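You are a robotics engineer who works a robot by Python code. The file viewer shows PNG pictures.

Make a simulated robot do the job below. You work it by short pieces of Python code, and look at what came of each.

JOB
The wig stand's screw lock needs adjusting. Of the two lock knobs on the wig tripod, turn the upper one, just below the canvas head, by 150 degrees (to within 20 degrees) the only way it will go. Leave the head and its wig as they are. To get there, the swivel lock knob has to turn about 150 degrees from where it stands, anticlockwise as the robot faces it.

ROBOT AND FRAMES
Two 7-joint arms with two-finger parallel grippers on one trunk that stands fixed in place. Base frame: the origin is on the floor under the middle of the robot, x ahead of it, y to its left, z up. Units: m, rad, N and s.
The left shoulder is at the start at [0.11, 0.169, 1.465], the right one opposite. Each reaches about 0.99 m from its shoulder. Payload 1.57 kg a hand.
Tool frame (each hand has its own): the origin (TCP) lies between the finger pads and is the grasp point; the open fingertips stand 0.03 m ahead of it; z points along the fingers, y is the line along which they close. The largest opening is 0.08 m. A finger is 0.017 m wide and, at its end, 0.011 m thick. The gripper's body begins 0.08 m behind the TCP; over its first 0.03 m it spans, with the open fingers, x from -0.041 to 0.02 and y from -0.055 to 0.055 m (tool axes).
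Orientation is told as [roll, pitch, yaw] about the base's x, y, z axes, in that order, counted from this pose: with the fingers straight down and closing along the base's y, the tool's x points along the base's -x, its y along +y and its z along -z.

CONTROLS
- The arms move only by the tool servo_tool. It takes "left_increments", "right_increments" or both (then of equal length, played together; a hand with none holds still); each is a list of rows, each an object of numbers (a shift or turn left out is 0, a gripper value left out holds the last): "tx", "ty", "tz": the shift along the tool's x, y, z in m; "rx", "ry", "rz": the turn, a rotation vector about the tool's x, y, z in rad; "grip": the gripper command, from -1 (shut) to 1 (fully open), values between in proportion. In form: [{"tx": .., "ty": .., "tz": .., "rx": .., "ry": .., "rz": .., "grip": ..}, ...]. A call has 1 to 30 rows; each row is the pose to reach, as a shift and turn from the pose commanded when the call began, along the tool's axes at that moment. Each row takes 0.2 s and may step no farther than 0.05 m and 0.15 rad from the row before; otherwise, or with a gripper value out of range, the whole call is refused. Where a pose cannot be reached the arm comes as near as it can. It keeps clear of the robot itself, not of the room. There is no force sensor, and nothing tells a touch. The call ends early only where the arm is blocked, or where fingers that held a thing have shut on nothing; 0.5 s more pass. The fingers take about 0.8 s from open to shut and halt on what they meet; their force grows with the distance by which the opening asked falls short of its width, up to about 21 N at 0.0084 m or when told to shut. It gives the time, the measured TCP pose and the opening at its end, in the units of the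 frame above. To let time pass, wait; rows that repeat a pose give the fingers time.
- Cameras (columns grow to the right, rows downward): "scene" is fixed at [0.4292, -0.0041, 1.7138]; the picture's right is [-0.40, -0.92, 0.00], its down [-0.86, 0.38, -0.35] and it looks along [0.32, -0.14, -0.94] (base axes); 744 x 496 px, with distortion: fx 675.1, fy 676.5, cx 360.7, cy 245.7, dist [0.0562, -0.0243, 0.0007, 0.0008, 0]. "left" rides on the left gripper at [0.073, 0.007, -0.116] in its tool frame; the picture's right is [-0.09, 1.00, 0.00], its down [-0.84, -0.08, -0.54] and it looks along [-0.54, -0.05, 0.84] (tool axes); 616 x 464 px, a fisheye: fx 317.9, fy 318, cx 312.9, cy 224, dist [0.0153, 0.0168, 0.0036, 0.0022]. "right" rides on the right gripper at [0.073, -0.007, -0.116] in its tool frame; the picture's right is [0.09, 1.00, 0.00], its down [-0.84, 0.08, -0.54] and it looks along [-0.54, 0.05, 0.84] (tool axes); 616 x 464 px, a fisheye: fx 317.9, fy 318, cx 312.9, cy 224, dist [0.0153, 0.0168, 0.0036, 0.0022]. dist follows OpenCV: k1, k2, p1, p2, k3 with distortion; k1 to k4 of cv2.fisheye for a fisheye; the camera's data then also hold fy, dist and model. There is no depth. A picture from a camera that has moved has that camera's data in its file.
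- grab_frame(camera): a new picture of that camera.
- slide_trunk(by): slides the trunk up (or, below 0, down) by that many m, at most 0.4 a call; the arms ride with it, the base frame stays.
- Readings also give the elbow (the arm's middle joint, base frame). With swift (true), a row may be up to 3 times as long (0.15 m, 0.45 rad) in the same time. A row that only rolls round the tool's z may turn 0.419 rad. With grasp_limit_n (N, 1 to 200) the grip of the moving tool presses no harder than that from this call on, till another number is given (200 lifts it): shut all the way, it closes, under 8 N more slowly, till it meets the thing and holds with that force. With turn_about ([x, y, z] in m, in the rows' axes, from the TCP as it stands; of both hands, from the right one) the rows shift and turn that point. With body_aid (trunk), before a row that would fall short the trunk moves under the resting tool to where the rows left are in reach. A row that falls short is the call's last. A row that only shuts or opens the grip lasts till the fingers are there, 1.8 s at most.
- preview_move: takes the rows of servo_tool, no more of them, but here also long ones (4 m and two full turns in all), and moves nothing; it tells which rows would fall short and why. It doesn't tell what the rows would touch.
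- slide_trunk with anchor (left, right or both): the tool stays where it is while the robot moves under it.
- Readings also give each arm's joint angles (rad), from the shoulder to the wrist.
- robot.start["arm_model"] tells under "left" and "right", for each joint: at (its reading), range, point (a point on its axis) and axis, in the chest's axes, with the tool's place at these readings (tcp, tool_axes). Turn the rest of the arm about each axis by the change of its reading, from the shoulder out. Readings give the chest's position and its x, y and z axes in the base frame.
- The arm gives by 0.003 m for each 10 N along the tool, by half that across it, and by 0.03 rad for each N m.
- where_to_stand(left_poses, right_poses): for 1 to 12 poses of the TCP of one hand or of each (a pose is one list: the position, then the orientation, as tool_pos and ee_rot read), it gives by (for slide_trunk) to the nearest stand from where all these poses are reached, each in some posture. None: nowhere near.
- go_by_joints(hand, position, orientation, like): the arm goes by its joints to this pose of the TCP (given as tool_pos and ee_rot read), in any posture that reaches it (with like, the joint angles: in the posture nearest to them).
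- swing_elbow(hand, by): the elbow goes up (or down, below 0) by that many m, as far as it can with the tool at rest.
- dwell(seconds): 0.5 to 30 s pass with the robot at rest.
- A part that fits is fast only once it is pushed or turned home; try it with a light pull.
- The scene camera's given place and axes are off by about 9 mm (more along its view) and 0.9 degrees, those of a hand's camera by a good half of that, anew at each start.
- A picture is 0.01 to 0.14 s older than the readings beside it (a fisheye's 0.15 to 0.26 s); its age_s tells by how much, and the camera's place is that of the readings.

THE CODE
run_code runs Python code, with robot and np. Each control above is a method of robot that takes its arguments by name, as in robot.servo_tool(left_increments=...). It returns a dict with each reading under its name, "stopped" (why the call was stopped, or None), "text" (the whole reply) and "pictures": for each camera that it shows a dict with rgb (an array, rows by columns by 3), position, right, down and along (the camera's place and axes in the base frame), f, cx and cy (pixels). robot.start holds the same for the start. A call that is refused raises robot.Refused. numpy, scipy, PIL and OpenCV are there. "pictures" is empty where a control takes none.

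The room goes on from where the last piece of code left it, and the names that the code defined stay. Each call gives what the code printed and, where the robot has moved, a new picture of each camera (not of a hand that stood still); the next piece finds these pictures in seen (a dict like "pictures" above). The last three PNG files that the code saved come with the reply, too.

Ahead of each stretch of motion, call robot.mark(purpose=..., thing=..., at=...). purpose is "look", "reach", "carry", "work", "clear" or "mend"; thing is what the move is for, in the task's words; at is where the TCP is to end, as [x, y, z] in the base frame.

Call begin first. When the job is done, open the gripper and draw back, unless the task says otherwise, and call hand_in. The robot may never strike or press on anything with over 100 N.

Request:
begin()

```text
The code runs in /workdir/runs/start0.
t: 0.0
left_tool_pos: [0.6995, 0.1402, 1.1671]
left_ee_rot: [0.0, 0.002, 0.0]
left_gripper_width: 0.0802
left_joint angles: [0.499, 0.635, -0.356, 0.014, 0.227, -0.625, 0.253]
left_elbow: [0.5041, 0.1896, 1.4123]
right_tool_pos: [0.5787, -0.4185, 1.003]
right_ee_rot: [0.002, 0.002, 0.001]
right_gripper_width: 0.08
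right_joint angles: [1.37, 0.656, -0.641, -0.117, 0.403, -0.415, -0.246]
right_elbow: [0.4061, -0.3727, 1.3477]
trunk travel left (down, up): [-0.779, 0.111]
chest position: [0.0045, -0.0011, 1.3789]
chest axes: [[1.0, -0.0002, -0.0033], [0.0002, 1.0, 0.0007], [0.0033, -0.0007, 1.0]]
at 0 s; pictures: scene, right, left
```

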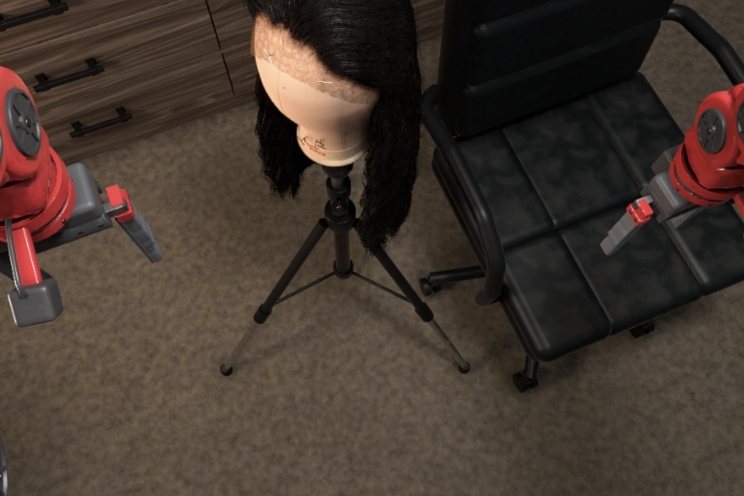

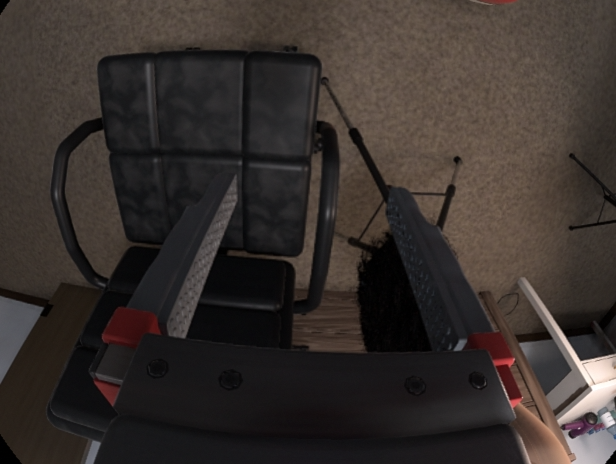

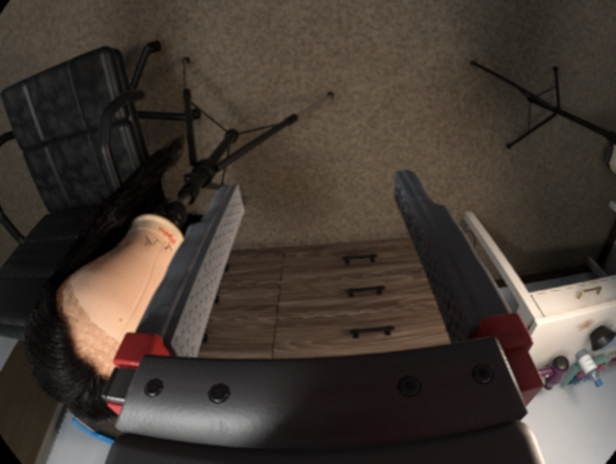

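```python
from PIL import Image
import cv2
S=robot.start
print(S.keys())
for k,v in S['pictures'].items():
    print(k,{a:(b if a!='rgb' else b.shape) for a,b in v.items()})
def crop(p,box,s,name,g=0.55):
    im=p['rgb'] if isinstance(p,dict) else p
    im=(255*(im/255.)**g).astype(np.uint8)
    Image.fromarray(im).crop(box).resize((int((box[2]-box[0])*s),int((box[3]-box[1])*s)),Image.BICUBIC).save(name)
crop(S['pictures']['scene'],(270,120,420,290),6,'a.png')
crop(S['pictures']['left'],(130,110,270,260),6,'b.png')
print(S['arm_model'])
```

```text
dict_keys(['stopped', 'text', 't', 'left_tool_pos', 'left_ee_rot', 'left_gripper_width', 'left_joint angles', 'left_elbow', 'right_tool_pos', 'right_ee_rot', 'right_gripper_width', 'right_joint angles', 'right_elbow', 'trunk travel left (down, up)', 'chest position', 'chest axes', 'pictures', 'arm_model'])
scene {'position': array([ 0.4292, -0.0041,  1.7138]), 'right': array([-0.4006, -0.9163,  0.    ]), 'down': array([-0.8581,  0.3752, -0.3505]), 'along': array([ 0.3212, -0.1404, -0.9365]), 'f': 675.1, 'cx': 360.7, 'cy': 245.7, 'fy': 676.5, 'dist': array([ 0.0562, -0.0243,  0.0007,  0.0008,  0.    ]), 'model': 'radial', 'age_s': 0.082, 'rgb': (496, 744, 3)}
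right {'position': array([ 0.5027, -0.425 ,  1.1198]), 'right': array([-9.250e-02,  9.957e-01,  7.000e-04]), 'down': array([0.8385, 0.0775, 0.5394]), 'along': array([ 0.5371,  0.0505, -0.842 ]), 'f': 317.9, 'cx': 312.9, 'cy': 224.0, 'fy': 318.0, 'dist': array([0.0153, 0.0168, 0.0036, 0.0022]), 'model': 'fisheye', 'age_s': 0.191, 'rgb': (464, 616, 3)}
left {'position': array([0.627 , 0.1484, 1.2828]), 'right': array([9.210e-02, 9.957e-01, 8.000e-04]), 'down': array([ 0.8372, -0.0778,  0.5415]), 'along': array([ 0.5392, -0.0492, -0.8407]), 'f': 317.9, 'cx': 312.9, 'cy': 224.0, 'fy': 318.0, 'dist': array([0.0153, 0.0168, 0.0036, 0.0022]), 'model': 'fisheye', 'age_s': 0.186, 'rgb': (464, 616, 3)}
{'left': {'at': [0.50004, 0.6353, -0.35622, 0.01431, 0.22707, -0.62553, 0.25377], 'range': [[-2.46091, 2.46091], [-0.41888, 0.64577], [-0.62832, 0.62832], [-0.29671, 0.64577], [-2.86234, 2.86234], [-0.68068, 0.68068], [-3.00197, 3.00197]], 'point': [[0.1052, 0.1704, 0.0858], [0.184, 0.2131, -0.0624], [0.2859, 0.246, -0.0254], [0.5008, 0.192, 0.0373], [0.5539, 0.1782, 0.0549], [0.69, 0.1429, 0.0073], [0.6903, 0.1429, -0.0527]], 'axis': [[-0.0033, 0.0007, 1.0], [1.4381, -2.6328, 0.0066], [-0.5834, -0.3139, 1.8871], [-0.7134, -3.8409, -0.8595], [-0.9215, 0.2395, -0.3056], [-0.7542, -2.9036, -0.0017], [-0.0049, 0.0007, 1.0]], 'slides': [False, False, False, False, False, False, False], 'tcp': [0.6911, 0.1427, -0.2077], 'tool_axes': [[-1.0, 0.0003, -0.0049], [0.0003, 1.0, -0.0007], [0.0049, -0.0007, -1.0]]}, 'right': {'at': [1.37008, 0.65642, -0.64088, -0.11711, 0.40369, -0.41574, -0.24539], 'range': [[-2.46091, 2.46091], [-0.41888, 0.64577], [-0.62832, 0.62832], [-0.29671, 0.64577], [-2.86234, 2.86234], [-0.68068, 0.68068], [-3.00197, 3.00197]], 'point': [[0.1052, -0.1683, 0.086], [0.1238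, -0.2574, -0.0591], [0.1765, -0.3442, -0.0186], [0.4026, -0.3743, -0.0297], [0.4556, -0.3876, -0.0478], [0.57, -0.4163, -0.1561], [0.5703, -0.4163, -0.2161]], 'axis': [[0.0033, -0.0007, -1.0], [-2.9397, -0.5984, -0.0091], [0.1609, -0.7622, -1.8421], [-0.4176, -3.6887, 1.4898], [0.9209, -0.231, -0.314], [-0.7306, -2.9097, -0.0018], [0.0043, -0.0005, -1.0]], 'slides': [False, False, False, False, False, False, False], 'tcp': [0.571, -0.4164, -0.3711], 'tool_axes': [[-1.0, 0.0006, -0.0043], [0.0006, 1.0, -0.0005], [0.0043, -0.0005, -1.0]]}}
at 0 s; pictures: a.png, b.png
```

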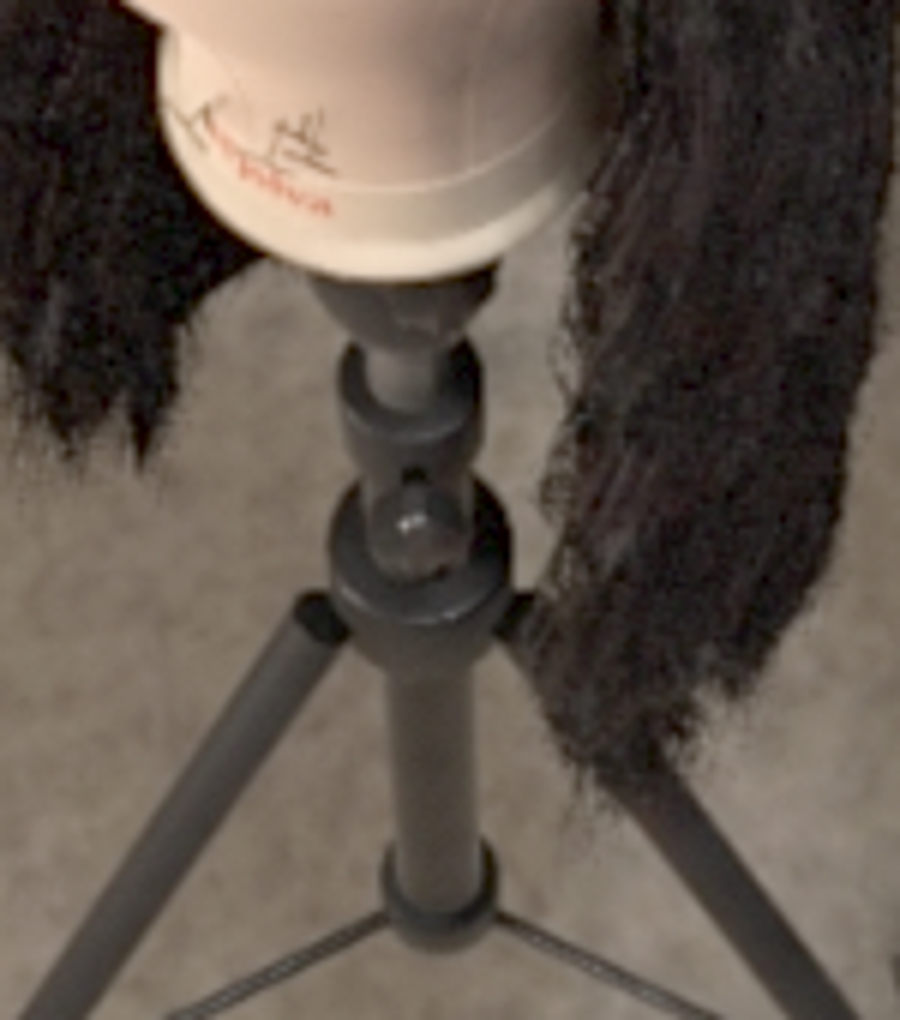

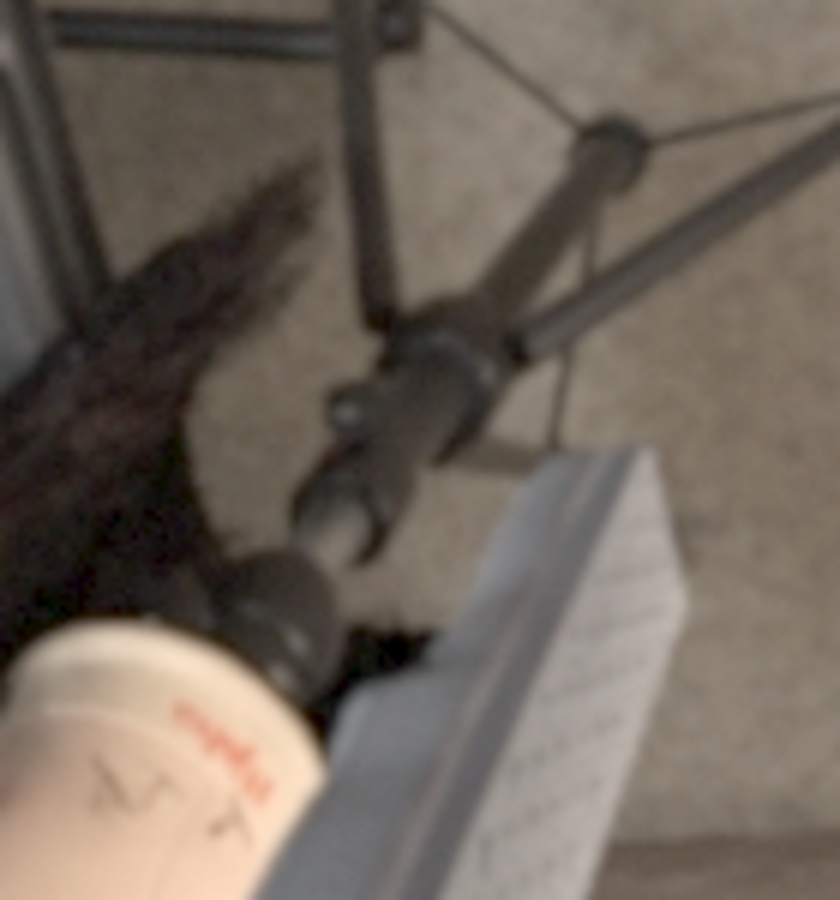

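```python
from scipy.spatial.transform import Rotation as Ro
def K(p): return np.array([[p['f'],0,p['cx']],[0,p['fy'],p['cy']],[0,0,1.]])
def RC(p): return np.array([p['right'],p['down'],p['along']]).T
def ray(p,uv):
    a=np.array(uv,float).reshape(1,1,2)
    if p['model']=='fisheye': n=cv2.fisheye.undistortPoints(a,K(p),np.array(p['dist']))
    else: n=cv2.undistortPoints(a,K(p),np.array(p['dist']))
    d=RC(p)@np.r_[n.ravel(),1]
    return np.array(p['position']),d/np.linalg.norm(d)
def proj(p,X):
    X=np.atleast_2d(np.array(X,float)); c=(X-p['position'])@RC(p)
    if p['model']=='fisheye': u,_=cv2.fisheye.projectPoints(c.reshape(-1,1,3),np.zeros(3),np.zeros(3),K(p),np.array(p['dist']))
    else: u,_=cv2.projectPoints(c,np.zeros(3),np.zeros(3),K(p),np.array(p['dist']))
    return u.reshape(-1,2)
def tri(*rs):
    A=np.zeros((3,3));b=np.zeros(3)
    for o,d in rs:
        M=np.eye(3)-np.outer(d,d);A+=M;b+=M@o
    X=np.linalg.solve(A,b)
    return X.round(4),[round(float(np.linalg.norm(np.cross(X-o,d))),4) for o,d in rs]
def onz(r,z):
    o,d=r; return (o+d*(z-o[2])/d[2]).round(4)
P0=S['pictures'];sc=P0['scene'];L0=P0['left'];R0=P0['right']
A=lambda x,y:(270+x/6-.5,120+y/6-.5)
B=lambda x,y:(130+x/6-.5,110+y/6-.5)
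print('footL',tri(ray(sc,(226,370)),ray(L0,(331,95)),ray(R0,(458,159))))
print('footR',tri(ray(sc,(464,368)),ray(L0,(185,60)),ray(R0,(325,80))))
print('low hub',tri(ray(sc,A(440,890)),ray(L0,B(610,155))))
print('hub',tri(ray(sc,A(420,565)),ray(L0,B(440,375))))
print('lowknob',tri(ray(sc,A(415,530)),ray(L0,B(352,410))))
print('collar top',tri(ray(sc,A(410,385)),ray(L0,B(340,520))))
print('red text',tri(ray(sc,A(275,175)),ray(L0,B(225,750))))
print('ball?',tri(ray(sc,A(400,270)),ray(L0,B(275,620))))
crop(sc,(300,140,380,220),12,'a.png',0.45)
crop(L0,(140,170,210,240),12,'b.png',0.45)
crop(R0,(320,130,500,360),4,'c.png',0.45)
```

```text
footL (array([ 0.8539,  0.1937, -0.0103]), [0.0086, 0.0082, 0.0071])
footR (array([ 0.6226, -0.3705, -0.0116]), [0.0111, 0.001, 0.0102])
low hub (array([ 0.9176, -0.171 ,  0.1972]), [0.0025, 0.0025])
hub (array([ 0.9148, -0.171 ,  0.5304]), [0.0037, 0.0037])
lowknob (array([ 0.8746, -0.1561,  0.6567]), [0.0042, 0.0042])
collar top (array([ 0.9151, -0.1711,  0.6636]), [0.0053, 0.0053])
red text (array([ 0.8912, -0.1316,  0.8571]), [0.006, 0.006])
ball? (array([ 0.9144, -0.1698,  0.7383]), [0.0061, 0.0061])
at 0 s; pictures: a.png, b.png, c.png
```

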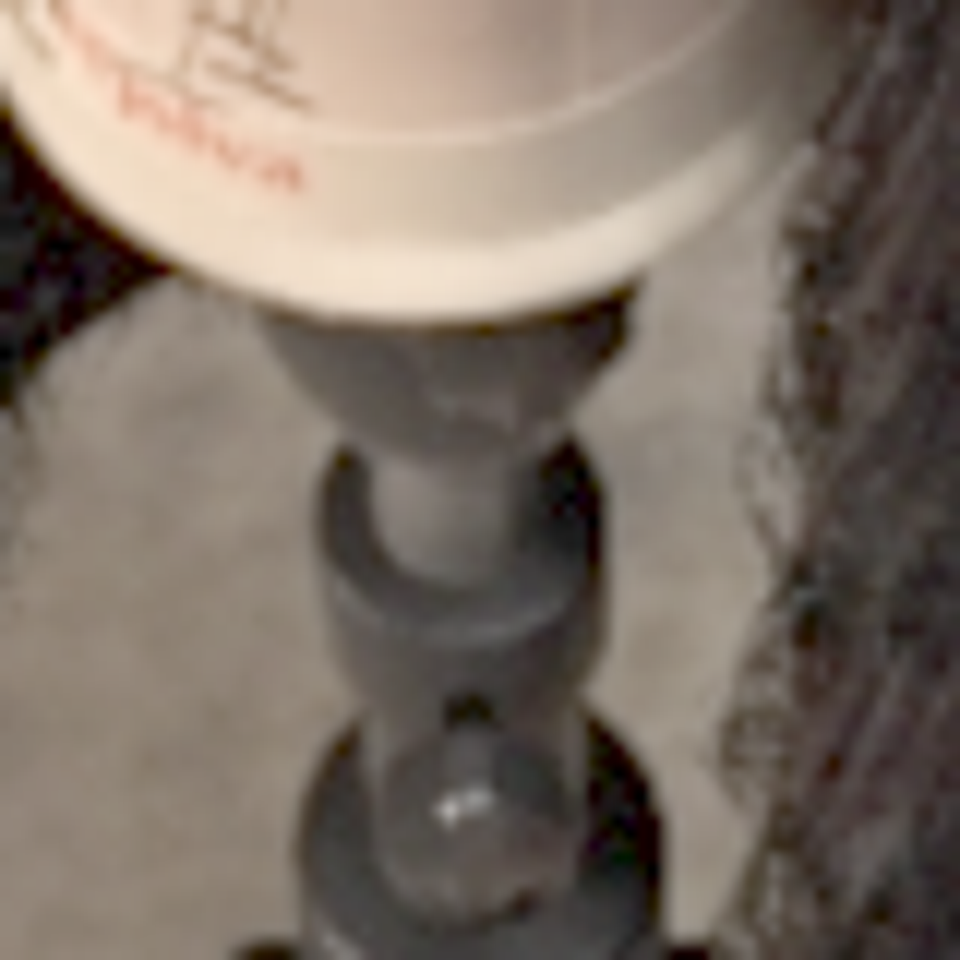

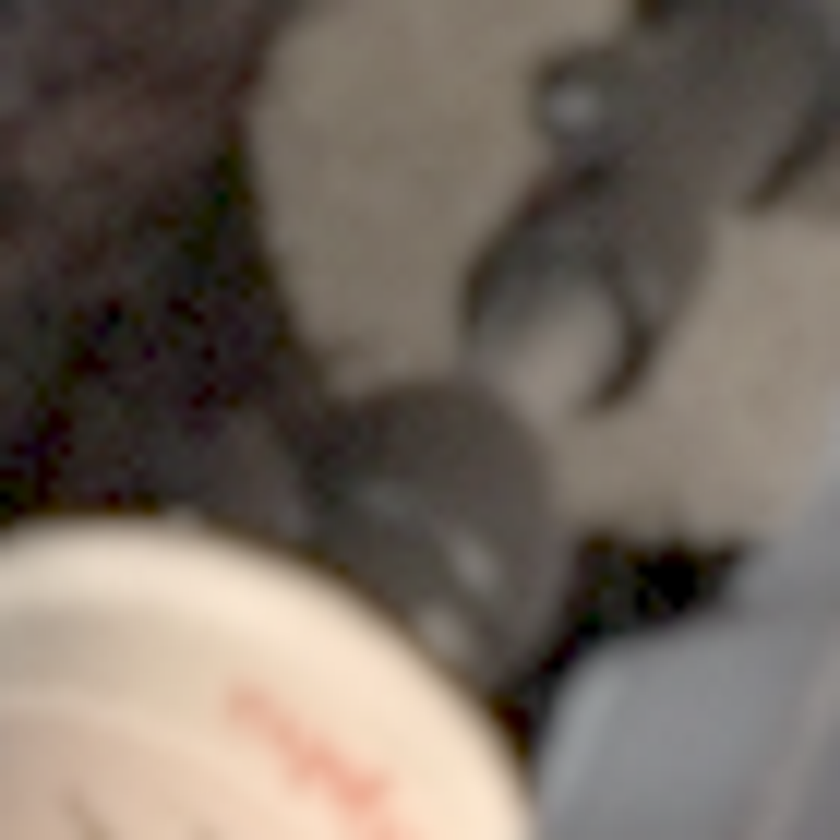

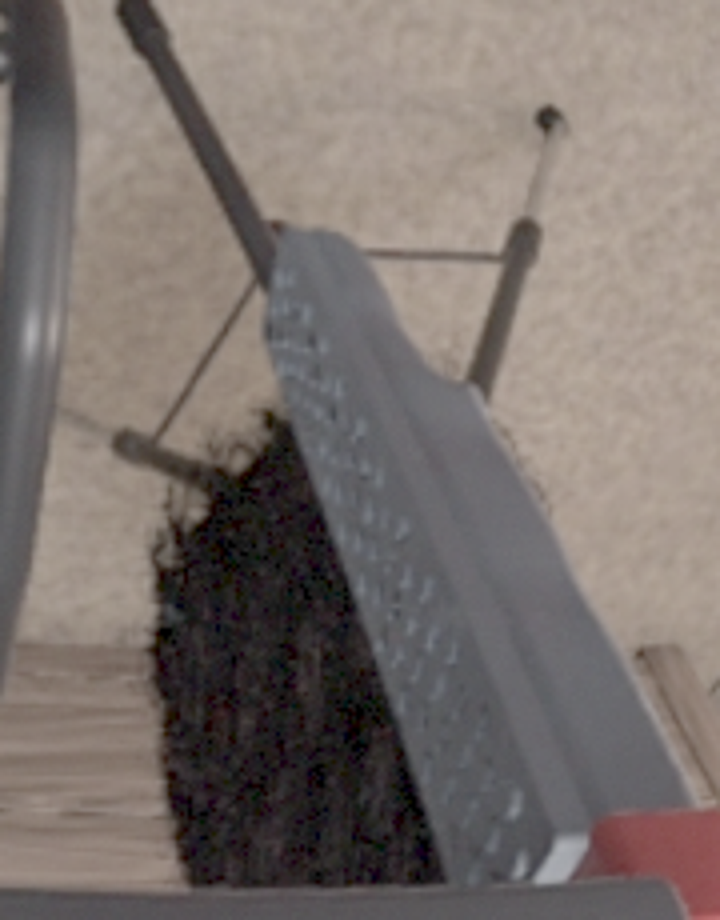

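```python
for z in (0.72,0.74,0.76,0.78,0.8,0.82):
    print(z,'L knob',onz(ray(L0,(156,210)),z),'L housing',onz(ray(L0,(176,213)),z),'sc right',onz(ray(sc,(352,165)),z),'sc bottom',onz(ray(sc,(338,176)),z))
print('hair tip R',tri(ray(sc,(374,252)),ray(L0,(183,136))))
print('chin',tri(ray(sc,(331,166)),ray(L0,(148,213))))
for z in np.arange(.6,1.2,.05): print(round(z,2),proj(sc,[.915,-.171,z]).round(1),proj(L0,[.915,-.171,z]).round(1),proj(R0,[.915,-.171,z]).round(1))
crop(sc,(220,0,470,280),3.5,'a.png',0.45)
crop(L0,(0,100,260,440),3,'b.png',0.45)
```

```text
0.72 L knob [ 0.9191 -0.2271  0.72  ] L housing [ 0.9318 -0.1799  0.72  ] sc right [ 0.9053 -0.1966  0.72  ] sc bottom [ 0.8961 -0.1677  0.72  ]
0.74 L knob [ 0.9087 -0.2138  0.74  ] L housing [ 0.9209 -0.1682  0.74  ] sc right [ 0.8958 -0.1927  0.74  ] sc bottom [ 0.8867 -0.1644  0.74  ]
0.76 L knob [ 0.8983 -0.2004  0.76  ] L housing [ 0.9101 -0.1565  0.76  ] sc right [ 0.8862 -0.1889  0.76  ] sc bottom [ 0.8773 -0.1611  0.76  ]
0.78 L knob [ 0.8879 -0.1871  0.78  ] L housing [ 0.8993 -0.1449  0.78  ] sc right [ 0.8766 -0.185   0.78  ] sc bottom [ 0.8679 -0.1578  0.78  ]
0.8 L knob [ 0.8775 -0.1738  0.8   ] L housing [ 0.8885 -0.1332  0.8   ] sc right [ 0.867  -0.1811  0.8   ] sc bottom [ 0.8585 -0.1545  0.8   ]
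0.82 L knob [ 0.8672 -0.1604  0.82  ] L housing [ 0.8776 -0.1215  0.82  ] sc right [ 0.8574 -0.1772  0.82  ] sc bottom [ 0.8491 -0.1513  0.82  ]
hair tip R (array([ 0.8106, -0.1977,  0.5391]), [0.0003, 0.0003])
chin (array([ 0.8405, -0.1389,  0.8777]), [0.0005, 0.0005])
0.6 [[337.7 196.4]] [[194.5 181.9]] [[410.8 262.8]]
0.65 [[336.8 184.3]] [[187.8 191.1]] [[416.5 278.1]]
0.7 [[335.8 171.3]] [[180.4 201.5]] [[422.7 295.1]]
0.75 [[334.7 157.1]] [[172.3 213.1]] [[429.4 314.1]]
0.8 [[333.5 141.6]] [[163.4 226.3]] [[436.6 335.2]]
0.85 [[332.2 124.6]] [[153.5 241.3]] [[444.3 358.7]]
0.9 [[330.8 105.9]] [[142.5 258.3]] [[452.5 384.6]]
0.95 [[329.2  85.2]] [[130.5 277.6]] [[461.1 413.1]]
1.0 [[327.4  62.1]] [[117.3 299.7]] [[470.1 444.3]]
1.05 [[325.5  36.3]] [[103.  324.7]] [[479.4 478.2]]
1.1 [[323.2   7.2]] [[ 87.4 353.1]] [[489.  514.9]]
1.15 [[320.7 -25.9]] [[ 70.9 385.1]] [[498.8 554.5]]
at 0 s; pictures: a.png, b.png
```

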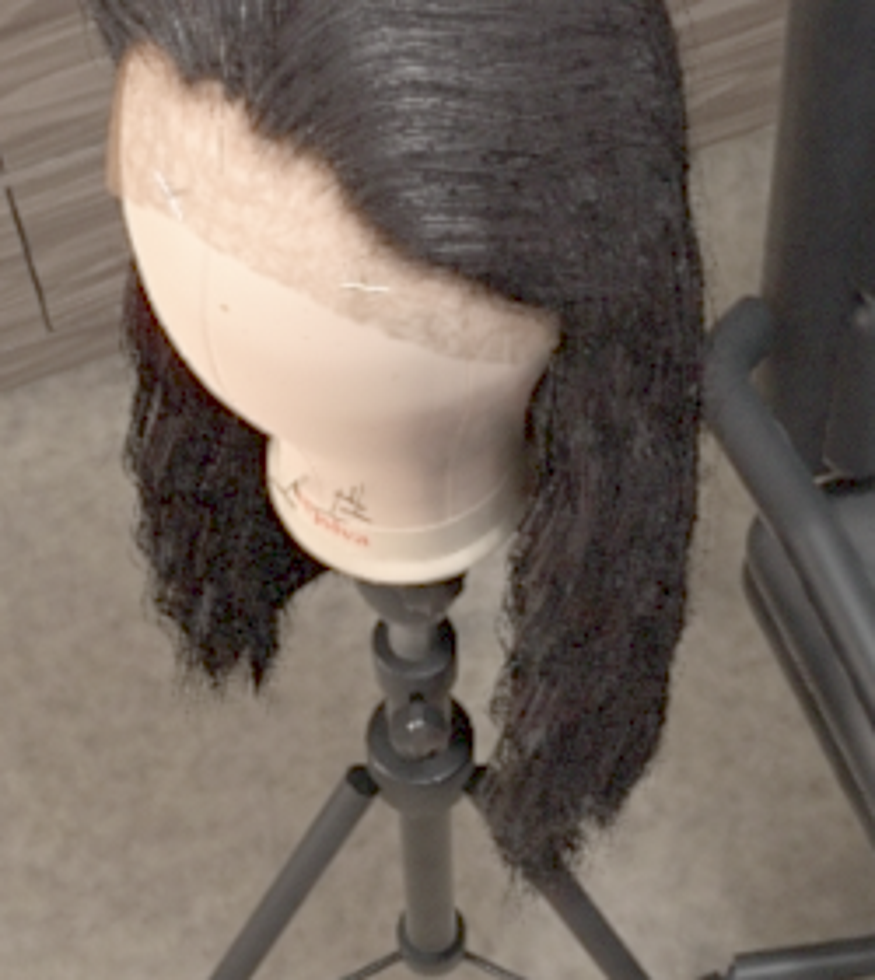

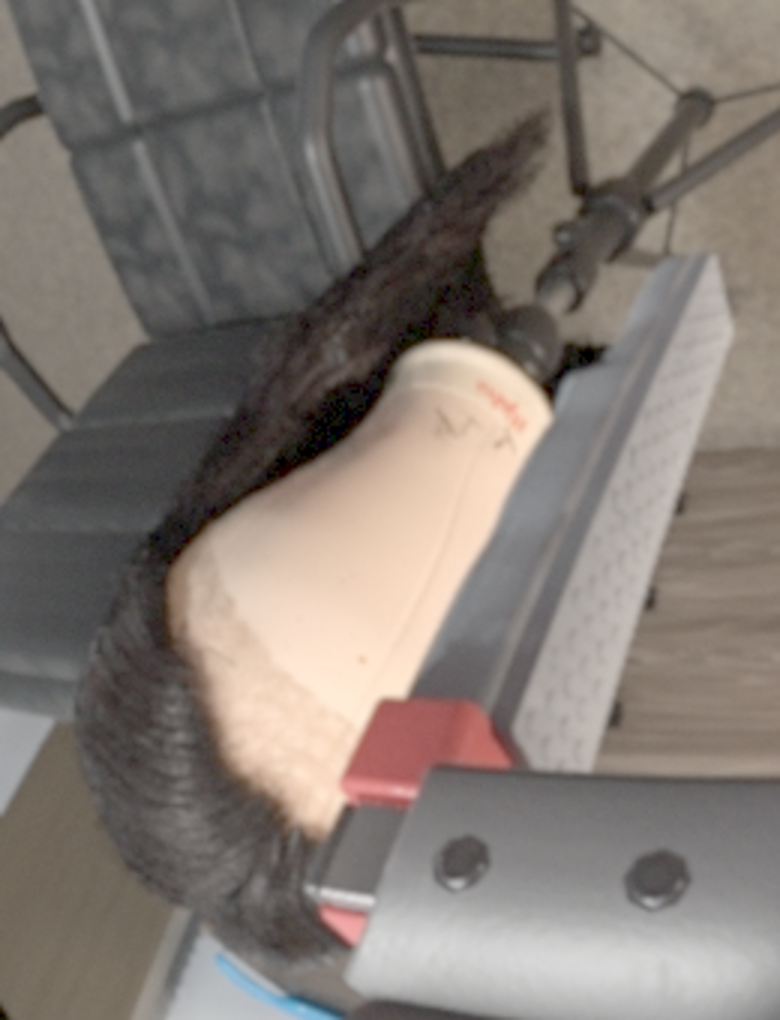

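```python
import warnings; warnings.filterwarnings('ignore')
RR=np.diag([-1.,1,-1])
def Rof(e): return Ro.from_euler('xyz',e).as_matrix()@RR
def eul(R): return Ro.from_matrix(R@RR).as_euler('xyz')
def Rh(yaw,roll,pitch=0):
    # fingers level along yaw; roll 0 = camera below; positive roll clockwise seen from behind; pitch>0 fingers down
    return Ro.from_euler('z',yaw,degrees=True).as_matrix()@Ro.from_euler('y',-90+pitch,degrees=True).as_matrix()@RR@Ro.from_euler('z',roll,degrees=True).as_matrix()
def pose(p,R): return [float(x) for x in list(p)+list(eul(R))]
for hand in ('right','left'):
  for yaw in (-20,0,15):
    d=np.array([np.cos(np.radians(yaw)),np.sin(np.radians(yaw)),0]); c=np.array([.915,-.171,.78])
    ps=[pose(c-d*.22,Rh(yaw,90)),pose(c-d*.07,Rh(yaw,90)),pose(c-d*.07,Rh(yaw,-60))]
    r=robot.where_to_stand(**{hand+'_poses':ps}); print(hand,yaw,r['text'])
print('armrest',tri(ray(sc,(490,290)),ray(R0,(325,128)),ray(L0,(137,95))))
print('armrest top',tri(ray(sc,(497,255)),ray(R0,(333,155)),ray(L0,(108,115))))
```

```text
right -20 by: -0.4
right 0 by: -0.4
right 15 by: -0.4
left -20 by: -0.5
left 0 by: -0.7
left 15 by: None
armrest (array([ 0.6898, -0.3849,  0.4111]), [0.0145, 0.0071, 0.0089])
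armrest top (array([ 0.7029, -0.3769,  0.5816]), [0.0112, 0.0089, 0.0069])
at 0 s; pictures: scene
```

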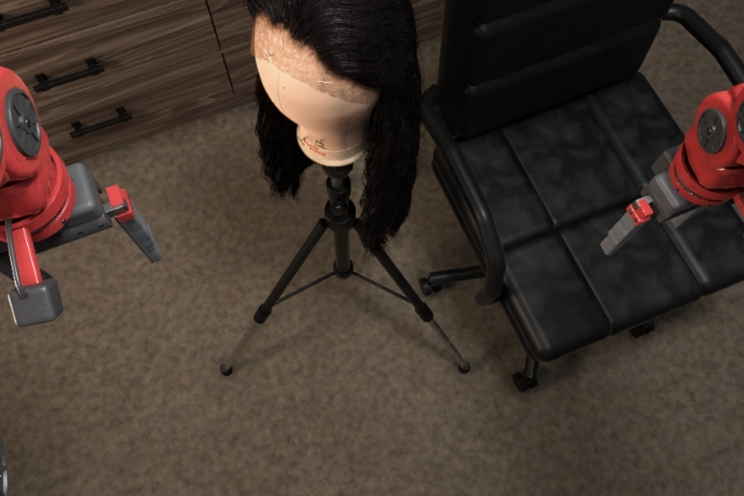

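```python
def rows_to(p0,R0_,p1,R1,grip=None,g0=None,step=0.04,ang=0.12,n=None,ease=True):
    dp=R0_.T@(np.array(p1)-p0); rv=Ro.from_matrix(R0_.T@R1).as_rotvec()
    if n is None: n=int(np.ceil(max(np.linalg.norm(dp)/step,np.linalg.norm(rv)/ang,1)))+(2 if ease else 0)
    w=np.ones(n)
    if ease and n>=5: w[[0,-1]]=.35; w[[1,-2]]=.75
    s=np.cumsum(w)/w.sum(); rows=[]
    for t in s:
        r=dict(zip(('tx','ty','tz','rx','ry','rz'),map(float,np.r_[dp*t,rv*t])))
        if grip is not None: r['grip']=float(grip if g0 is None else g0+(grip-g0)*t)
        rows.append(r)
    return rows
st=S
p0=np.array(st['right_tool_pos']);Rc=Rof(st['right_ee_rot'])
for roll in (75,45):
    rows=rows_to(p0,Rc,[.68,-.175,1.18],Rh(0,roll))
    r=robot.preview_move(right_increments=rows); print(len(rows),r['text'],[k for k in r])
    for xx in (.82,.86):
        rr=rows+rows_to(p0,Rc,[xx,-.175,1.18],Rh(0,roll),n=1)
        r=robot.preview_move(right_increments=rr); print(xx,r['text'])
```

```text
19 right hand would fall short: row 1, 2, 3, 4, 5, 6, 7, 8, 9, 10, 11, 12, 13, 14, 15, 16, 17, 18, 19 (row 1: joint 2, 3 at its end (1 is at the shoulder); short by 0.004 m and 0.017 rad; another posture of the arm reaches the last pose; with body_aid the robot looks for a place from which the rows are in reach) ['stopped', 'text', 'right hand would fall short', 'pictures']
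0.82 right hand would fall short: row 1, 2, 3, 4, 5, 6, 7, 8, 9, 10, 11, 12, 13, 14, 15, 16, 17, 18, 19, 20 (row 1: joint 2, 3 at its end (1 is at the shoulder); short by 0.004 m and 0.017 rad; another posture of the arm reaches the last pose; with body_aid the robot looks for a place from which the rows are in reach)
0.86 right hand would fall short: row 1, 2, 3, 4, 5, 6, 7, 8, 9, 10, 11, 12, 13, 14, 15, 16, 17, 18, 19, 20 (row 1: joint 2, 3 at its end (1 is at the shoulder); short by 0.004 m and 0.017 rad; another posture of the arm reaches the last pose; with body_aid the robot looks for a place from which the rows are in reach)
17 right hand would fall short: row 1, 2, 3, 4, 5, 6, 7, 8, 9, 10, 11, 12, 13, 14, 15, 16, 17 (row 1: joint 2, 3 at its end (1 is at the shoulder); short by 0.006 m and 0.035 rad; another posture of the arm reaches the last pose; with body_aid the robot looks for a place from which the rows are in reach) ['stopped', 'text', 'right hand would fall short', 'pictures']
0.82 right hand would fall short: row 1, 2, 3, 4, 5, 6, 7, 8, 9, 10, 11, 12, 13, 14, 15, 16, 17, 18 (row 1: joint 2, 3 at its end (1 is at the shoulder); short by 0.006 m and 0.035 rad; another posture of the arm reaches the last pose; with body_aid the robot looks for a place from which the rows are in reach)
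0.86 right hand would fall short: row 1, 2, 3, 4, 5, 6, 7, 8, 9, 10, 11, 12, 13, 14, 15, 16, 17, 18 (row 1: joint 2, 3 at its end (1 is at the shoulder); short by 0.006 m and 0.035 rad; another posture of the arm reaches the last pose; with body_aid the robot looks for a place from which the rows are in reach)
at 0 s; pictures: scene
```

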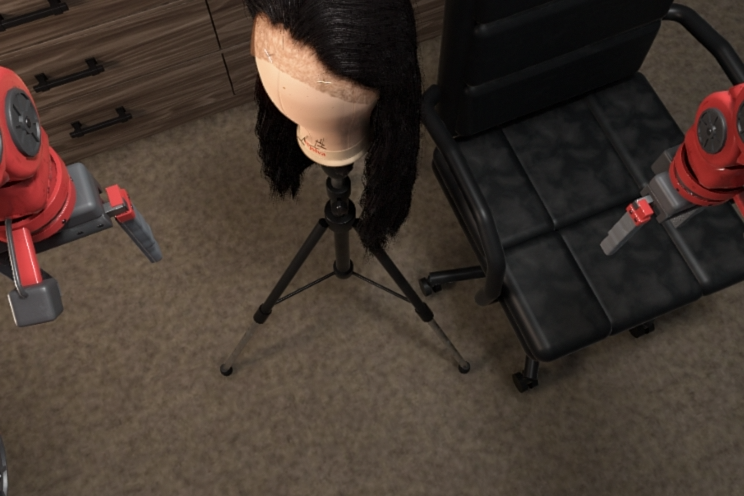

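```python
from scipy.optimize import least_squares
AM=S['arm_model']
def fk(h,q,chest,axes=None,full=False):
    m=AM[h];R=np.eye(3);t=np.zeros(3);pts=[]
    for i in range(7):
        a=np.array(m['axis'][i]);p=np.array(m['point'][i]);pts.append(R@p+t)
        Ri=Ro.from_rotvec(a*(q[i]-m['at'][i])).as_matrix()
        t=t+R@(p-Ri@p);R=R@Ri
    C=np.array(S['chest axes'] if axes is None else axes).T
    P=C@(R@np.array(m['tcp'])+t)+chest; T=C@R@np.array(m['tool_axes']).T
    if full: return P,T,np.array([C@x+chest for x in pts])
    return P,T
ch0=np.array(S['chest position'])
print(fk('right',S['right_joint angles'],ch0))
def ik(h,p,R,chest,q0,w=0.004):
    rg=np.array(AM[h]['range']);mid=rg.mean(1);hw=(rg[:,1]-rg[:,0])/2
    def f(q):
        P,T=fk(h,q,chest)
        return np.r_[(P-p)*3,Ro.from_matrix(R.T@T).as_rotvec(),w*((q-mid)/hw)**3]
    r=least_squares(f,np.clip(q0,rg[:,0]+1e-3,rg[:,1]-1e-3),bounds=(rg[:,0],rg[:,1]))
    return r.x,np.linalg.norm(r.fun[:6])
rng=np.random.default_rng(0)
rg=np.array(AM['right']['range'])
for dz in (-.4,-.5,-.6):
  for x in (.68,.74,.85):
    sols=[]
    for k in range(14):
        q,e=ik('right',np.array([x,-.175,.78]),Rh(0,75),ch0+[0,0,dz],rng.uniform(rg[:,0],rg[:,1]) if k else np.array(S['right_joint angles']))
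        if e<2e-3 and not any(np.abs(q-s).max()<.2 for s in sols): sols.append(q)
    for q in sols: print(dz,x,q.round(2),fk('right',q,ch0+[0,0,dz],full=True)[2][3].round(2))
    print()
```

```text
(array([ 0.57468015, -0.41713412,  1.0053524 ]), array([[-1.00001010e+00, -4.94064727e-04,  3.05761944e-03],
       [-4.89016806e-04,  1.00000043e+00,  1.96260876e-04],
       [-3.05755674e-03,  1.92837399e-04, -1.00001037e+00]]))
-0.4 0.68 [ 2.36 -0.15 -0.5  -0.26 -0.36  0.12 -0.62] [ 0.3  -0.3   0.73]
-0.4 0.68 [-0.14  0.16  0.32  0.54  0.19 -0.36  1.79] [ 0.31 -0.24  0.65]

-0.4 0.74 [ 2.27 -0.21 -0.43 -0.3   2.78 -0.22  2.28] [ 0.32 -0.23  0.74]
-0.4 0.74 [ 0.38  0.19 -0.28  0.49  0.05 -0.35  0.82] [ 0.37 -0.11  0.65]
-0.4 0.74 [-0.4   0.19  0.39  0.28 -2.79  0.07 -1.53] [ 0.34 -0.21  0.68]
-0.4 0.74 [-0.15  0.21  0.27  0.47  0.21 -0.32  1.61] [ 0.35 -0.21  0.66]

-0.4 0.85 [ 0.89  0.28 -0.49  0.11  1.85 -0.01 -1.14] [ 0.43 -0.21  0.74]
-0.4 0.85 [-0.64  0.5   0.44 -0.04 -0.84  0.1   2.19] [ 0.46 -0.08  0.86]
-0.4 0.85 [ 0.31  0.3  -0.19  0.35  0.02 -0.25  1.06] [ 0.44 -0.15  0.69]
-0.4 0.85 [-0.32  0.33  0.22  0.15 -2.25  0.02 -2.48] [ 0.44 -0.13  0.72]

-0.5 0.68 [ 0.53  0.2  -0.56  0.41  2.86  0.28 -2.51] [ 0.38 -0.05  0.63]
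-0.5 0.68 [-0.1   0.27  0.41  0.57  0.48 -0.48  1.83] [ 0.37 -0.27  0.61]
-0.5 0.68 [-0.28  0.24  0.42  0.4  -2.73  0.26 -1.52] [ 0.37 -0.23  0.6 ]
-0.5 0.68 [ 0.33  0.26 -0.4   0.59 -0.25 -0.54  0.75] [ 0.41 -0.07  0.61]
-0.5 0.68 [ 2.38 -0.21 -0.51 -0.28  0.    0.17 -1.09] [ 0.32 -0.28  0.66]

-0.5 0.74 [ 0.57  0.24 -0.5   0.34  2.86  0.22 -2.31] [ 0.41 -0.09  0.62]
-0.5 0.74 [-2.12 -0.42  0.57 -0.09  2.67 -0.08  1.49] [ 0.31 -0.17  0.8 ]
-0.5 0.74 [-0.16  0.3   0.35  0.5   0.39 -0.43  1.64] [ 0.4  -0.23  0.61]
-0.5 0.74 [-2.36 -0.4   0.36 -0.06 -1.25 -0.03 -0.84] [ 0.32 -0.21  0.76]
-0.5 0.74 [ 2.28 -0.26 -0.51 -0.18 -0.02  0.08 -1.17] [ 0.34 -0.24  0.69]
-0.5 0.74 [ 0.35  0.28 -0.34  0.52 -0.18 -0.47  0.9 ] [ 0.43 -0.1   0.61]

-0.5 0.85 [ 0.82  0.34 -0.53  0.13  2.44  0.07 -1.62] [ 0.45 -0.2   0.67]
-0.5 0.85 [-0.15  0.37  0.22  0.35  0.3  -0.32  1.33] [ 0.47 -0.18  0.65]
-0.5 0.85 [-0.47  0.4   0.35  0.13 -2.35  0.09 -2.36] [ 0.46 -0.12  0.68]
-0.5 0.85 [-0.72  0.58  0.49 -0.04 -1.39  0.08  2.56] [ 0.45 -0.07  0.82]

-0.6 0.68 [ 0.35  0.4  -0.47  0.58 -0.56 -0.62  0.78] [ 0.46 -0.07  0.6 ]
-0.6 0.68 [-0.12  0.4   0.46  0.56  0.74 -0.56  1.82] [ 0.42 -0.28  0.6 ]
-0.6 0.68 [ 0.49  0.37 -0.45  0.42  2.78  0.42 -2.1 ] [ 0.46 -0.12  0.57]
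-0.6 0.68 [-0.33  0.37  0.44  0.39 -2.62  0.37 -1.68] [ 0.43 -0.21  0.57]

-0.6 0.74 [ 0.38  0.39 -0.4   0.51 -0.36 -0.55  0.98] [ 0.48 -0.11  0.58]
-0.6 0.74 [ 2.22 -0.35 -0.53 -0.18  0.16  0.13 -1.53] [ 0.36 -0.22  0.65]
-0.6 0.74 [-0.42  0.39  0.43  0.3  -2.63  0.29 -1.85] [ 0.44 -0.17  0.58]
-0.6 0.74 [ 0.55  0.37 -0.45  0.34  2.79  0.33 -2.01] [ 0.47 -0.14  0.58]

-0.6 0.85 [ 0.72  0.45 -0.48  0.15  2.67  0.17 -1.59] [ 0.49 -0.21  0.63]
-0.6 0.85 [-0.18  0.45  0.24  0.34  0.32 -0.39  1.28] [ 0.5  -0.17  0.62]
-0.6 0.85 [ 0.36  0.44 -0.26  0.37 -0.16 -0.42  1.24] [ 0.51 -0.16  0.61]
at 0 s; pictures: none, as the robot has not moved
```

```python
q0=np.array(S['right_joint angles'])
for x in (.70,.72):
    q1,e=ik('right',np.array([x,-.175,1.18]),Rh(0,75),ch0,np.array([.4,.19,-.3,.49,.05,-.35,.8]))
    print(q1.round(3),e)
    for t in np.linspace(0,1,11):
        P,T,J=fk('right',q0+(q1-q0)*t,ch0,full=True); print(round(t,1),P.round(3),T[:,2].round(2),J[3].round(2))
```

```text
[ 0.401  0.154 -0.321  0.532  0.074 -0.387  0.713] 1.4453514798024463e-05
0.0 [ 0.575 -0.417  1.005] [ 0.  0. -1.] [ 0.41 -0.38  1.35]
0.1 [ 0.669 -0.348  1.028] [ 0.23  0.11 -0.97] [ 0.43 -0.36  1.32]
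0.2 [ 0.742 -0.283  1.064] [ 0.42  0.22 -0.88] [ 0.44 -0.34  1.3 ]
0.3 [ 0.793 -0.229  1.106] [ 0.58  0.32 -0.75] [ 0.46 -0.32  1.27]
0.4 [ 0.826 -0.191  1.144] [ 0.71  0.38 -0.6 ] [ 0.46 -0.29  1.24]
0.5 [ 0.841 -0.169  1.174] [ 0.8   0.4  -0.44] [ 0.47 -0.26  1.2 ]
0.6 [ 0.842 -0.159  1.192] [ 0.88  0.37 -0.31] [ 0.46 -0.22  1.17]
0.7 [ 0.827 -0.159  1.197] [ 0.93  0.3  -0.19] [ 0.44 -0.19  1.13]
0.8 [ 0.798 -0.163  1.194] [ 0.97  0.21 -0.11] [ 0.42 -0.15  1.1 ]
0.9 [ 0.755 -0.169  1.186] [ 0.99  0.1  -0.05] [ 0.39 -0.11  1.07]
1.0 [ 0.7   -0.175  1.18 ] [ 1. -0.  0.] [ 0.34 -0.09  1.05]
[ 0.392  0.173 -0.303  0.512  0.06  -0.371  0.765] 1.0894041605793317e-05
0.0 [ 0.575 -0.417  1.005] [ 0.  0. -1.] [ 0.41 -0.38  1.35]
0.1 [ 0.668 -0.351  1.028] [ 0.23  0.1  -0.97] [ 0.43 -0.36  1.33]
0.2 [ 0.742 -0.289  1.063] [ 0.42  0.21 -0.88] [ 0.44 -0.34  1.3 ]
0.3 [ 0.794 -0.237  1.103] [ 0.58  0.3  -0.76] [ 0.46 -0.32  1.27]
0.4 [ 0.829 -0.2    1.14 ] [ 0.71  0.36 -0.61] [ 0.47 -0.3   1.24]
0.5 [ 0.847 -0.178  1.169] [ 0.81  0.37 -0.46] [ 0.47 -0.26  1.21]
0.6 [ 0.849 -0.167  1.187] [ 0.88  0.34 -0.32] [ 0.46 -0.23  1.17]
0.7 [ 0.837 -0.164  1.193] [ 0.94  0.28 -0.21] [ 0.45 -0.19  1.14]
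0.8 [ 0.811 -0.167  1.191] [ 0.97  0.19 -0.13] [ 0.43 -0.16  1.1 ]
0.9 [ 0.772 -0.171  1.184] [ 0.99  0.1  -0.06] [ 0.4  -0.12  1.07]
1.0 [ 0.72  -0.175  1.18 ] [ 1. -0.  0.] [ 0.36 -0.1   1.05]
at 0 s; pictures: none, as the robot has not moved
```

```python
def plan(q0,q1,N=12,xmax=.735):
    lo=rg[:,0]+.03;hi=rg[:,1]-.03
    def f(v):
        Q=np.vstack([q0,v.reshape(-1,7),q1]);F=[fk('right',q,ch0) for q in Q];res=[]
        for i in range(len(Q)-1):
            res+=list((F[i+1][0]-F[i][0])*8)+list(Ro.from_matrix(F[i][1].T@F[i+1][1]).as_rotvec())+list((Q[i+1]-Q[i])*np.array([1,3,2,4,1,3,1])*.25)
            tip=F[i][0]+.03*F[i][1][:,2];res.append(max(0,tip[0]-xmax)*50)
        return np.array(res)
    v0=np.clip(np.linspace(q0,q1,N+1)[1:-1],lo+1e-3,hi-1e-3).ravel()
    r=least_squares(f,v0,bounds=(np.tile(lo,N-1),np.tile(hi,N-1)),max_nfev=25)
    return np.vstack([q0,r.x.reshape(-1,7),q1]),r.cost
QQ={}
for nm,g in (('down',[.4,.19,-.3,.49,.05,-.35,.8]),('side',[2.2,-.15,-.5,-.2,-.36,.12,-.62])):
    q1,e=ik('right',np.array([.70,-.175,1.18]),Rh(0,75),ch0,np.array(g))
    Q,c=plan(q0,q1,N=10);QQ[nm]=Q;print(nm,e,c)
    for q in Q:
        P,T,J=fk('right',q,ch0,full=True); print(q.round(2),P.round(3),T[:,2].round(2),J[3].round(2))
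```

```text
down 1.4453514798024463e-05 0.6253931737802676
[ 1.37  0.66 -0.64 -0.12  0.4  -0.42 -0.25] [ 0.575 -0.417  1.005] [ 0.  0. -1.] [ 0.41 -0.38  1.35]
[ 1.4   0.59 -0.6  -0.05  0.39 -0.49 -0.18] [ 0.599 -0.398  1.02 ] [ 0.04  0.18 -0.98] [ 0.4  -0.4   1.32]
[ 1.46  0.51 -0.6   0.04  0.32 -0.55 -0.08] [ 0.62  -0.377  1.036] [ 0.13  0.33 -0.93] [ 0.38 -0.41  1.27]
[ 1.47  0.41 -0.6   0.13  0.21 -0.61 -0.01] [ 0.64  -0.355  1.052] [ 0.26  0.44 -0.86] [ 0.38 -0.4   1.22]
[ 1.43  0.32 -0.6   0.21  0.11 -0.64  0.02] [ 0.657 -0.332  1.069] [ 0.4   0.5  -0.76] [ 0.38 -0.35  1.18]
[ 1.36  0.25 -0.6   0.29  0.04 -0.65  0.02] [ 0.672 -0.308  1.085] [ 0.56  0.52 -0.65] [ 0.39 -0.3   1.15]
[ 1.2   0.2  -0.57  0.37  0.06 -0.65  0.06] [ 0.681 -0.282  1.104] [ 0.71  0.47 -0.52] [ 0.39 -0.24  1.13]
[ 1.02  0.17 -0.51  0.44  0.13 -0.62  0.17] [ 0.687 -0.255  1.123] [ 0.83  0.38 -0.4 ] [ 0.39 -0.19  1.11]
[ 0.83  0.15 -0.46  0.49  0.19 -0.57  0.31] [ 0.692 -0.228  1.142] [ 0.93  0.27 -0.27] [ 0.38 -0.15  1.09]
[ 0.62  0.15 -0.39  0.52  0.19 -0.48  0.49] [ 0.696 -0.202  1.161] [ 0.98  0.14 -0.14] [ 0.36 -0.11  1.06]
[ 0.4   0.15 -0.32  0.53  0.07 -0.39  0.71] [ 0.7   -0.175  1.18 ] [ 1. -0.  0.] [ 0.34 -0.09  1.05]
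side 3.297654539556237e-05 0.7138516235141869
[ 1.37  0.66 -0.64 -0.12  0.4  -0.42 -0.25] [ 0.575 -0.417  1.005] [ 0.  0. -1.] [ 0.41 -0.38  1.35]
[ 1.44  0.62 -0.6  -0.1   0.58 -0.42 -0.37] [ 0.595 -0.398  1.011] [ 0.14  0.26 -0.95] [ 0.39 -0.42  1.33]
[ 1.54  0.57 -0.6  -0.08  0.74 -0.41 -0.46] [ 0.612 -0.376  1.02 ] [ 0.31  0.46 -0.83] [ 0.36 -0.44  1.3 ]
[ 1.64  0.49 -0.6  -0.06  0.83 -0.4  -0.56] [ 0.627 -0.354  1.029] [ 0.48  0.6  -0.64] [ 0.34 -0.46  1.26]
[ 1.72  0.4  -0.6  -0.05  0.88 -0.38 -0.68] [ 0.642 -0.33   1.039] [ 0.63  0.66 -0.41] [ 0.31 -0.45  1.21]
[ 1.83  0.28 -0.6  -0.05  0.84 -0.36 -0.82] [ 0.655 -0.306  1.051] [ 0.75  0.64 -0.17] [ 0.29 -0.43  1.17]
[ 2.    0.13 -0.6  -0.06  0.67 -0.32 -0.97] [ 0.665 -0.279  1.068] [0.85 0.52 0.01] [ 0.28 -0.39  1.13]
[ 2.22  0.01 -0.6  -0.12  0.37 -0.22 -0.98] [ 0.674 -0.253  1.095] [0.92 0.4  0.01] [ 0.27 -0.36  1.13]
[ 2.35 -0.07 -0.57 -0.17  0.09 -0.12 -0.9 ] [ 0.683 -0.228  1.124] [ 0.96  0.29 -0.01] [ 0.27 -0.35  1.13]
[ 2.39 -0.12 -0.53 -0.21 -0.18 -0.01 -0.74] [ 0.692 -0.201  1.152] [ 0.99  0.16 -0.02] [ 0.29 -0.32  1.13]
[ 2.33 -0.17 -0.5  -0.23 -0.41  0.09 -0.59] [ 0.7   -0.175  1.18 ] [ 1. -0. -0.] [ 0.31 -0.29  1.14]
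at 0 s; pictures: none, as the robot has not moved
```

```python
from scipy.interpolate import CubicSpline
def row(p0,R0_,p,R,grip=None):
    r=dict(zip(('tx','ty','tz','rx','ry','rz'),map(float,np.r_[R0_.T@(np.array(p)-p0),Ro.from_matrix(R0_.T@R).as_rotvec()])))
    if grip is not None:r['grip']=float(grip)
    return r
RW={}
for nm,Q in QQ.items():
    cs=CubicSpline(np.linspace(0,1,len(Q)),Q);n=20
    w=np.ones(n);w[[0,-1]]=.4;w[[1,-2]]=.8;s=np.cumsum(w)/w.sum()
    off=p0-fk('right',q0,ch0)[0]
    rows=[]
    for t in s:
        P,T=fk('right',cs(t),ch0);rows.append(row(p0,Rc,P+off*(1-t),T))
    RW[nm]=rows
    ex=[row(p0,Rc,[x,-.175,1.18],Rh(0,rl)) for x,rl in ((.78,75),(.86,75),(.86,25),(.86,-25),(.86,-75),(.75,-75))]
    print(nm,robot.preview_move(right_increments=rows+ex)['text'])
```

```text
down every row is in reach
side every row is in reach
at 0 s; pictures: scene
```

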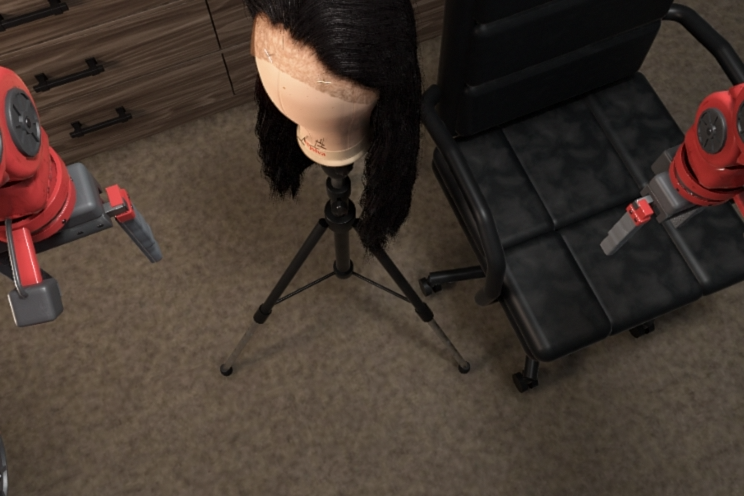

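```python
def steps(rows):
    P=[np.zeros(3)]+[np.array([r['tx'],r['ty'],r['tz']]) for r in rows];R=[Ro.identity()]+[Ro.from_rotvec([r['rx'],r['ry'],r['rz']]) for r in rows]
    return max(np.linalg.norm(P[i+1]-P[i]) for i in range(len(rows))),max((R[i].inv()*R[i+1]).magnitude() for i in range(len(rows)))
print(steps(RW['down']))
robot.mark(purpose='reach',thing='swivel lock knob',at=[.70,-.175,1.18])
st=robot.servo_tool(right_increments=RW['down']);print(st['text']);P1=st['pictures']
```

```text
(np.float64(0.018580514973480046), 0.11781133827857643)
t: 5.4
left_tool_pos: [0.6978, 0.1427, 1.1666]
left_ee_rot: [0.0, 0.004, 0.0]
left_gripper_width: 0.0802
left_joint angles: [0.492, 0.634, -0.353, 0.016, 0.22, -0.628, 0.251]
left_elbow: [0.5074, 0.1904, 1.4131]
right_tool_pos: [0.6969, -0.1722, 1.1822]
right_ee_rot: [1.567, -0.263, -1.57]
right_gripper_width: 0.08
right_joint angles: [0.176, 0.045, -0.52, 0.552, -0.033, -0.286, 0.307]
right_elbow: [0.3002, -0.0595, 1.1112]
right joints allow a turn about the tool's z of: [2.793, -5.411]
trunk travel left (down, up): [-0.779, 0.111]
chest position: [0.0043, 0.0007, 1.3802]
chest axes: [[1.0, 0.0, -0.0029], [0.0, 1.0, -0.0003], [0.0029, 0.0003, 1.0]]
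at 5 s; pictures: scene, right
```

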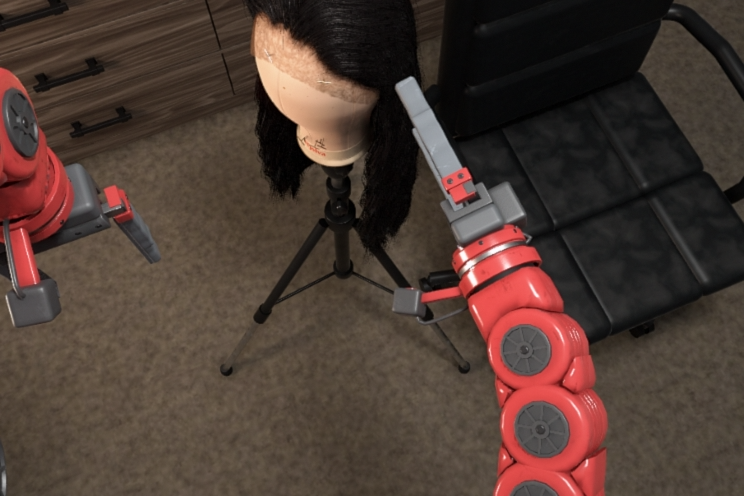

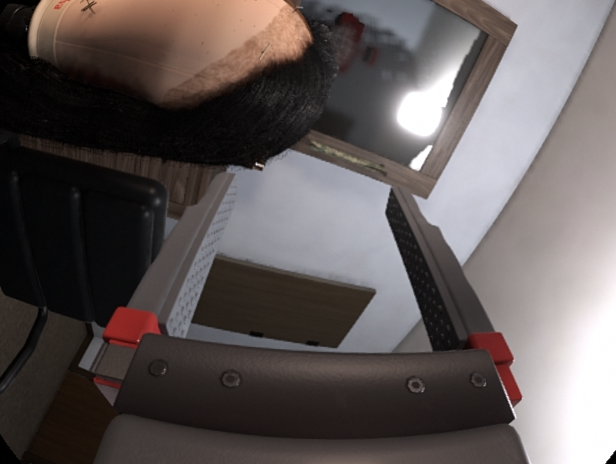

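```python
R1=seen['right']
print('pin',tri(ray(sc,(324,82)),ray(R1,(267,49))))
print('lace corner',tri(ray(sc,(378,93)),ray(R1,(165,107))))
print('text',tri(ray(sc,(320,143)),ray(R1,(88,7)),ray(L0,(149,241))))
for uv in [(364,170),(358,225),(385,120),(390,200),(374,250)]:
    print(uv,[onz(ray(sc,uv),z) for z in (.6,.7,.8,.9)])
crop(R1,(0,0,360,200),2.5,'a.png',.45)
```

```text
pin (array([ 0.8051, -0.1229,  1.131 ]), [0.005, 0.005])
lace corner (array([ 0.8117, -0.1869,  1.0651]), [0.0051, 0.0051])
text (array([ 0.8547, -0.1219,  0.9384]), [0.0104, 0.0072, 0.0074])
(364, 170) [array([ 0.9446, -0.236 ,  0.6   ]), array([ 0.8983, -0.2152,  0.7   ]), array([ 0.8521, -0.1944,  0.8   ]), array([ 0.8058, -0.1735,  0.9   ])]
(358, 225) [array([ 0.8492, -0.1824,  0.6   ]), array([ 0.8114, -0.1664,  0.7   ]), array([ 0.7737, -0.1504,  0.8   ]), array([ 0.736 , -0.1344,  0.9   ])]
(385, 120) [array([ 1.0248, -0.3145,  0.6   ]), array([ 0.9713, -0.2867,  0.7   ]), array([ 0.9178, -0.2588,  0.8   ]), array([ 0.8644, -0.2309,  0.9   ])]
(390, 200) [array([ 0.8706, -0.2548,  0.6   ]), array([ 0.831 , -0.2323,  0.7   ]), array([ 0.7914, -0.2098,  0.8   ]), array([ 0.7517, -0.1873,  0.9   ])]
(374, 250) [array([ 0.7945, -0.1893,  0.6   ]), array([ 0.7617, -0.1726,  0.7   ]), array([ 0.7289, -0.156 ,  0.8   ]), array([ 0.6961, -0.1394,  0.9   ])]
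at 5 s; pictures: a.png
```

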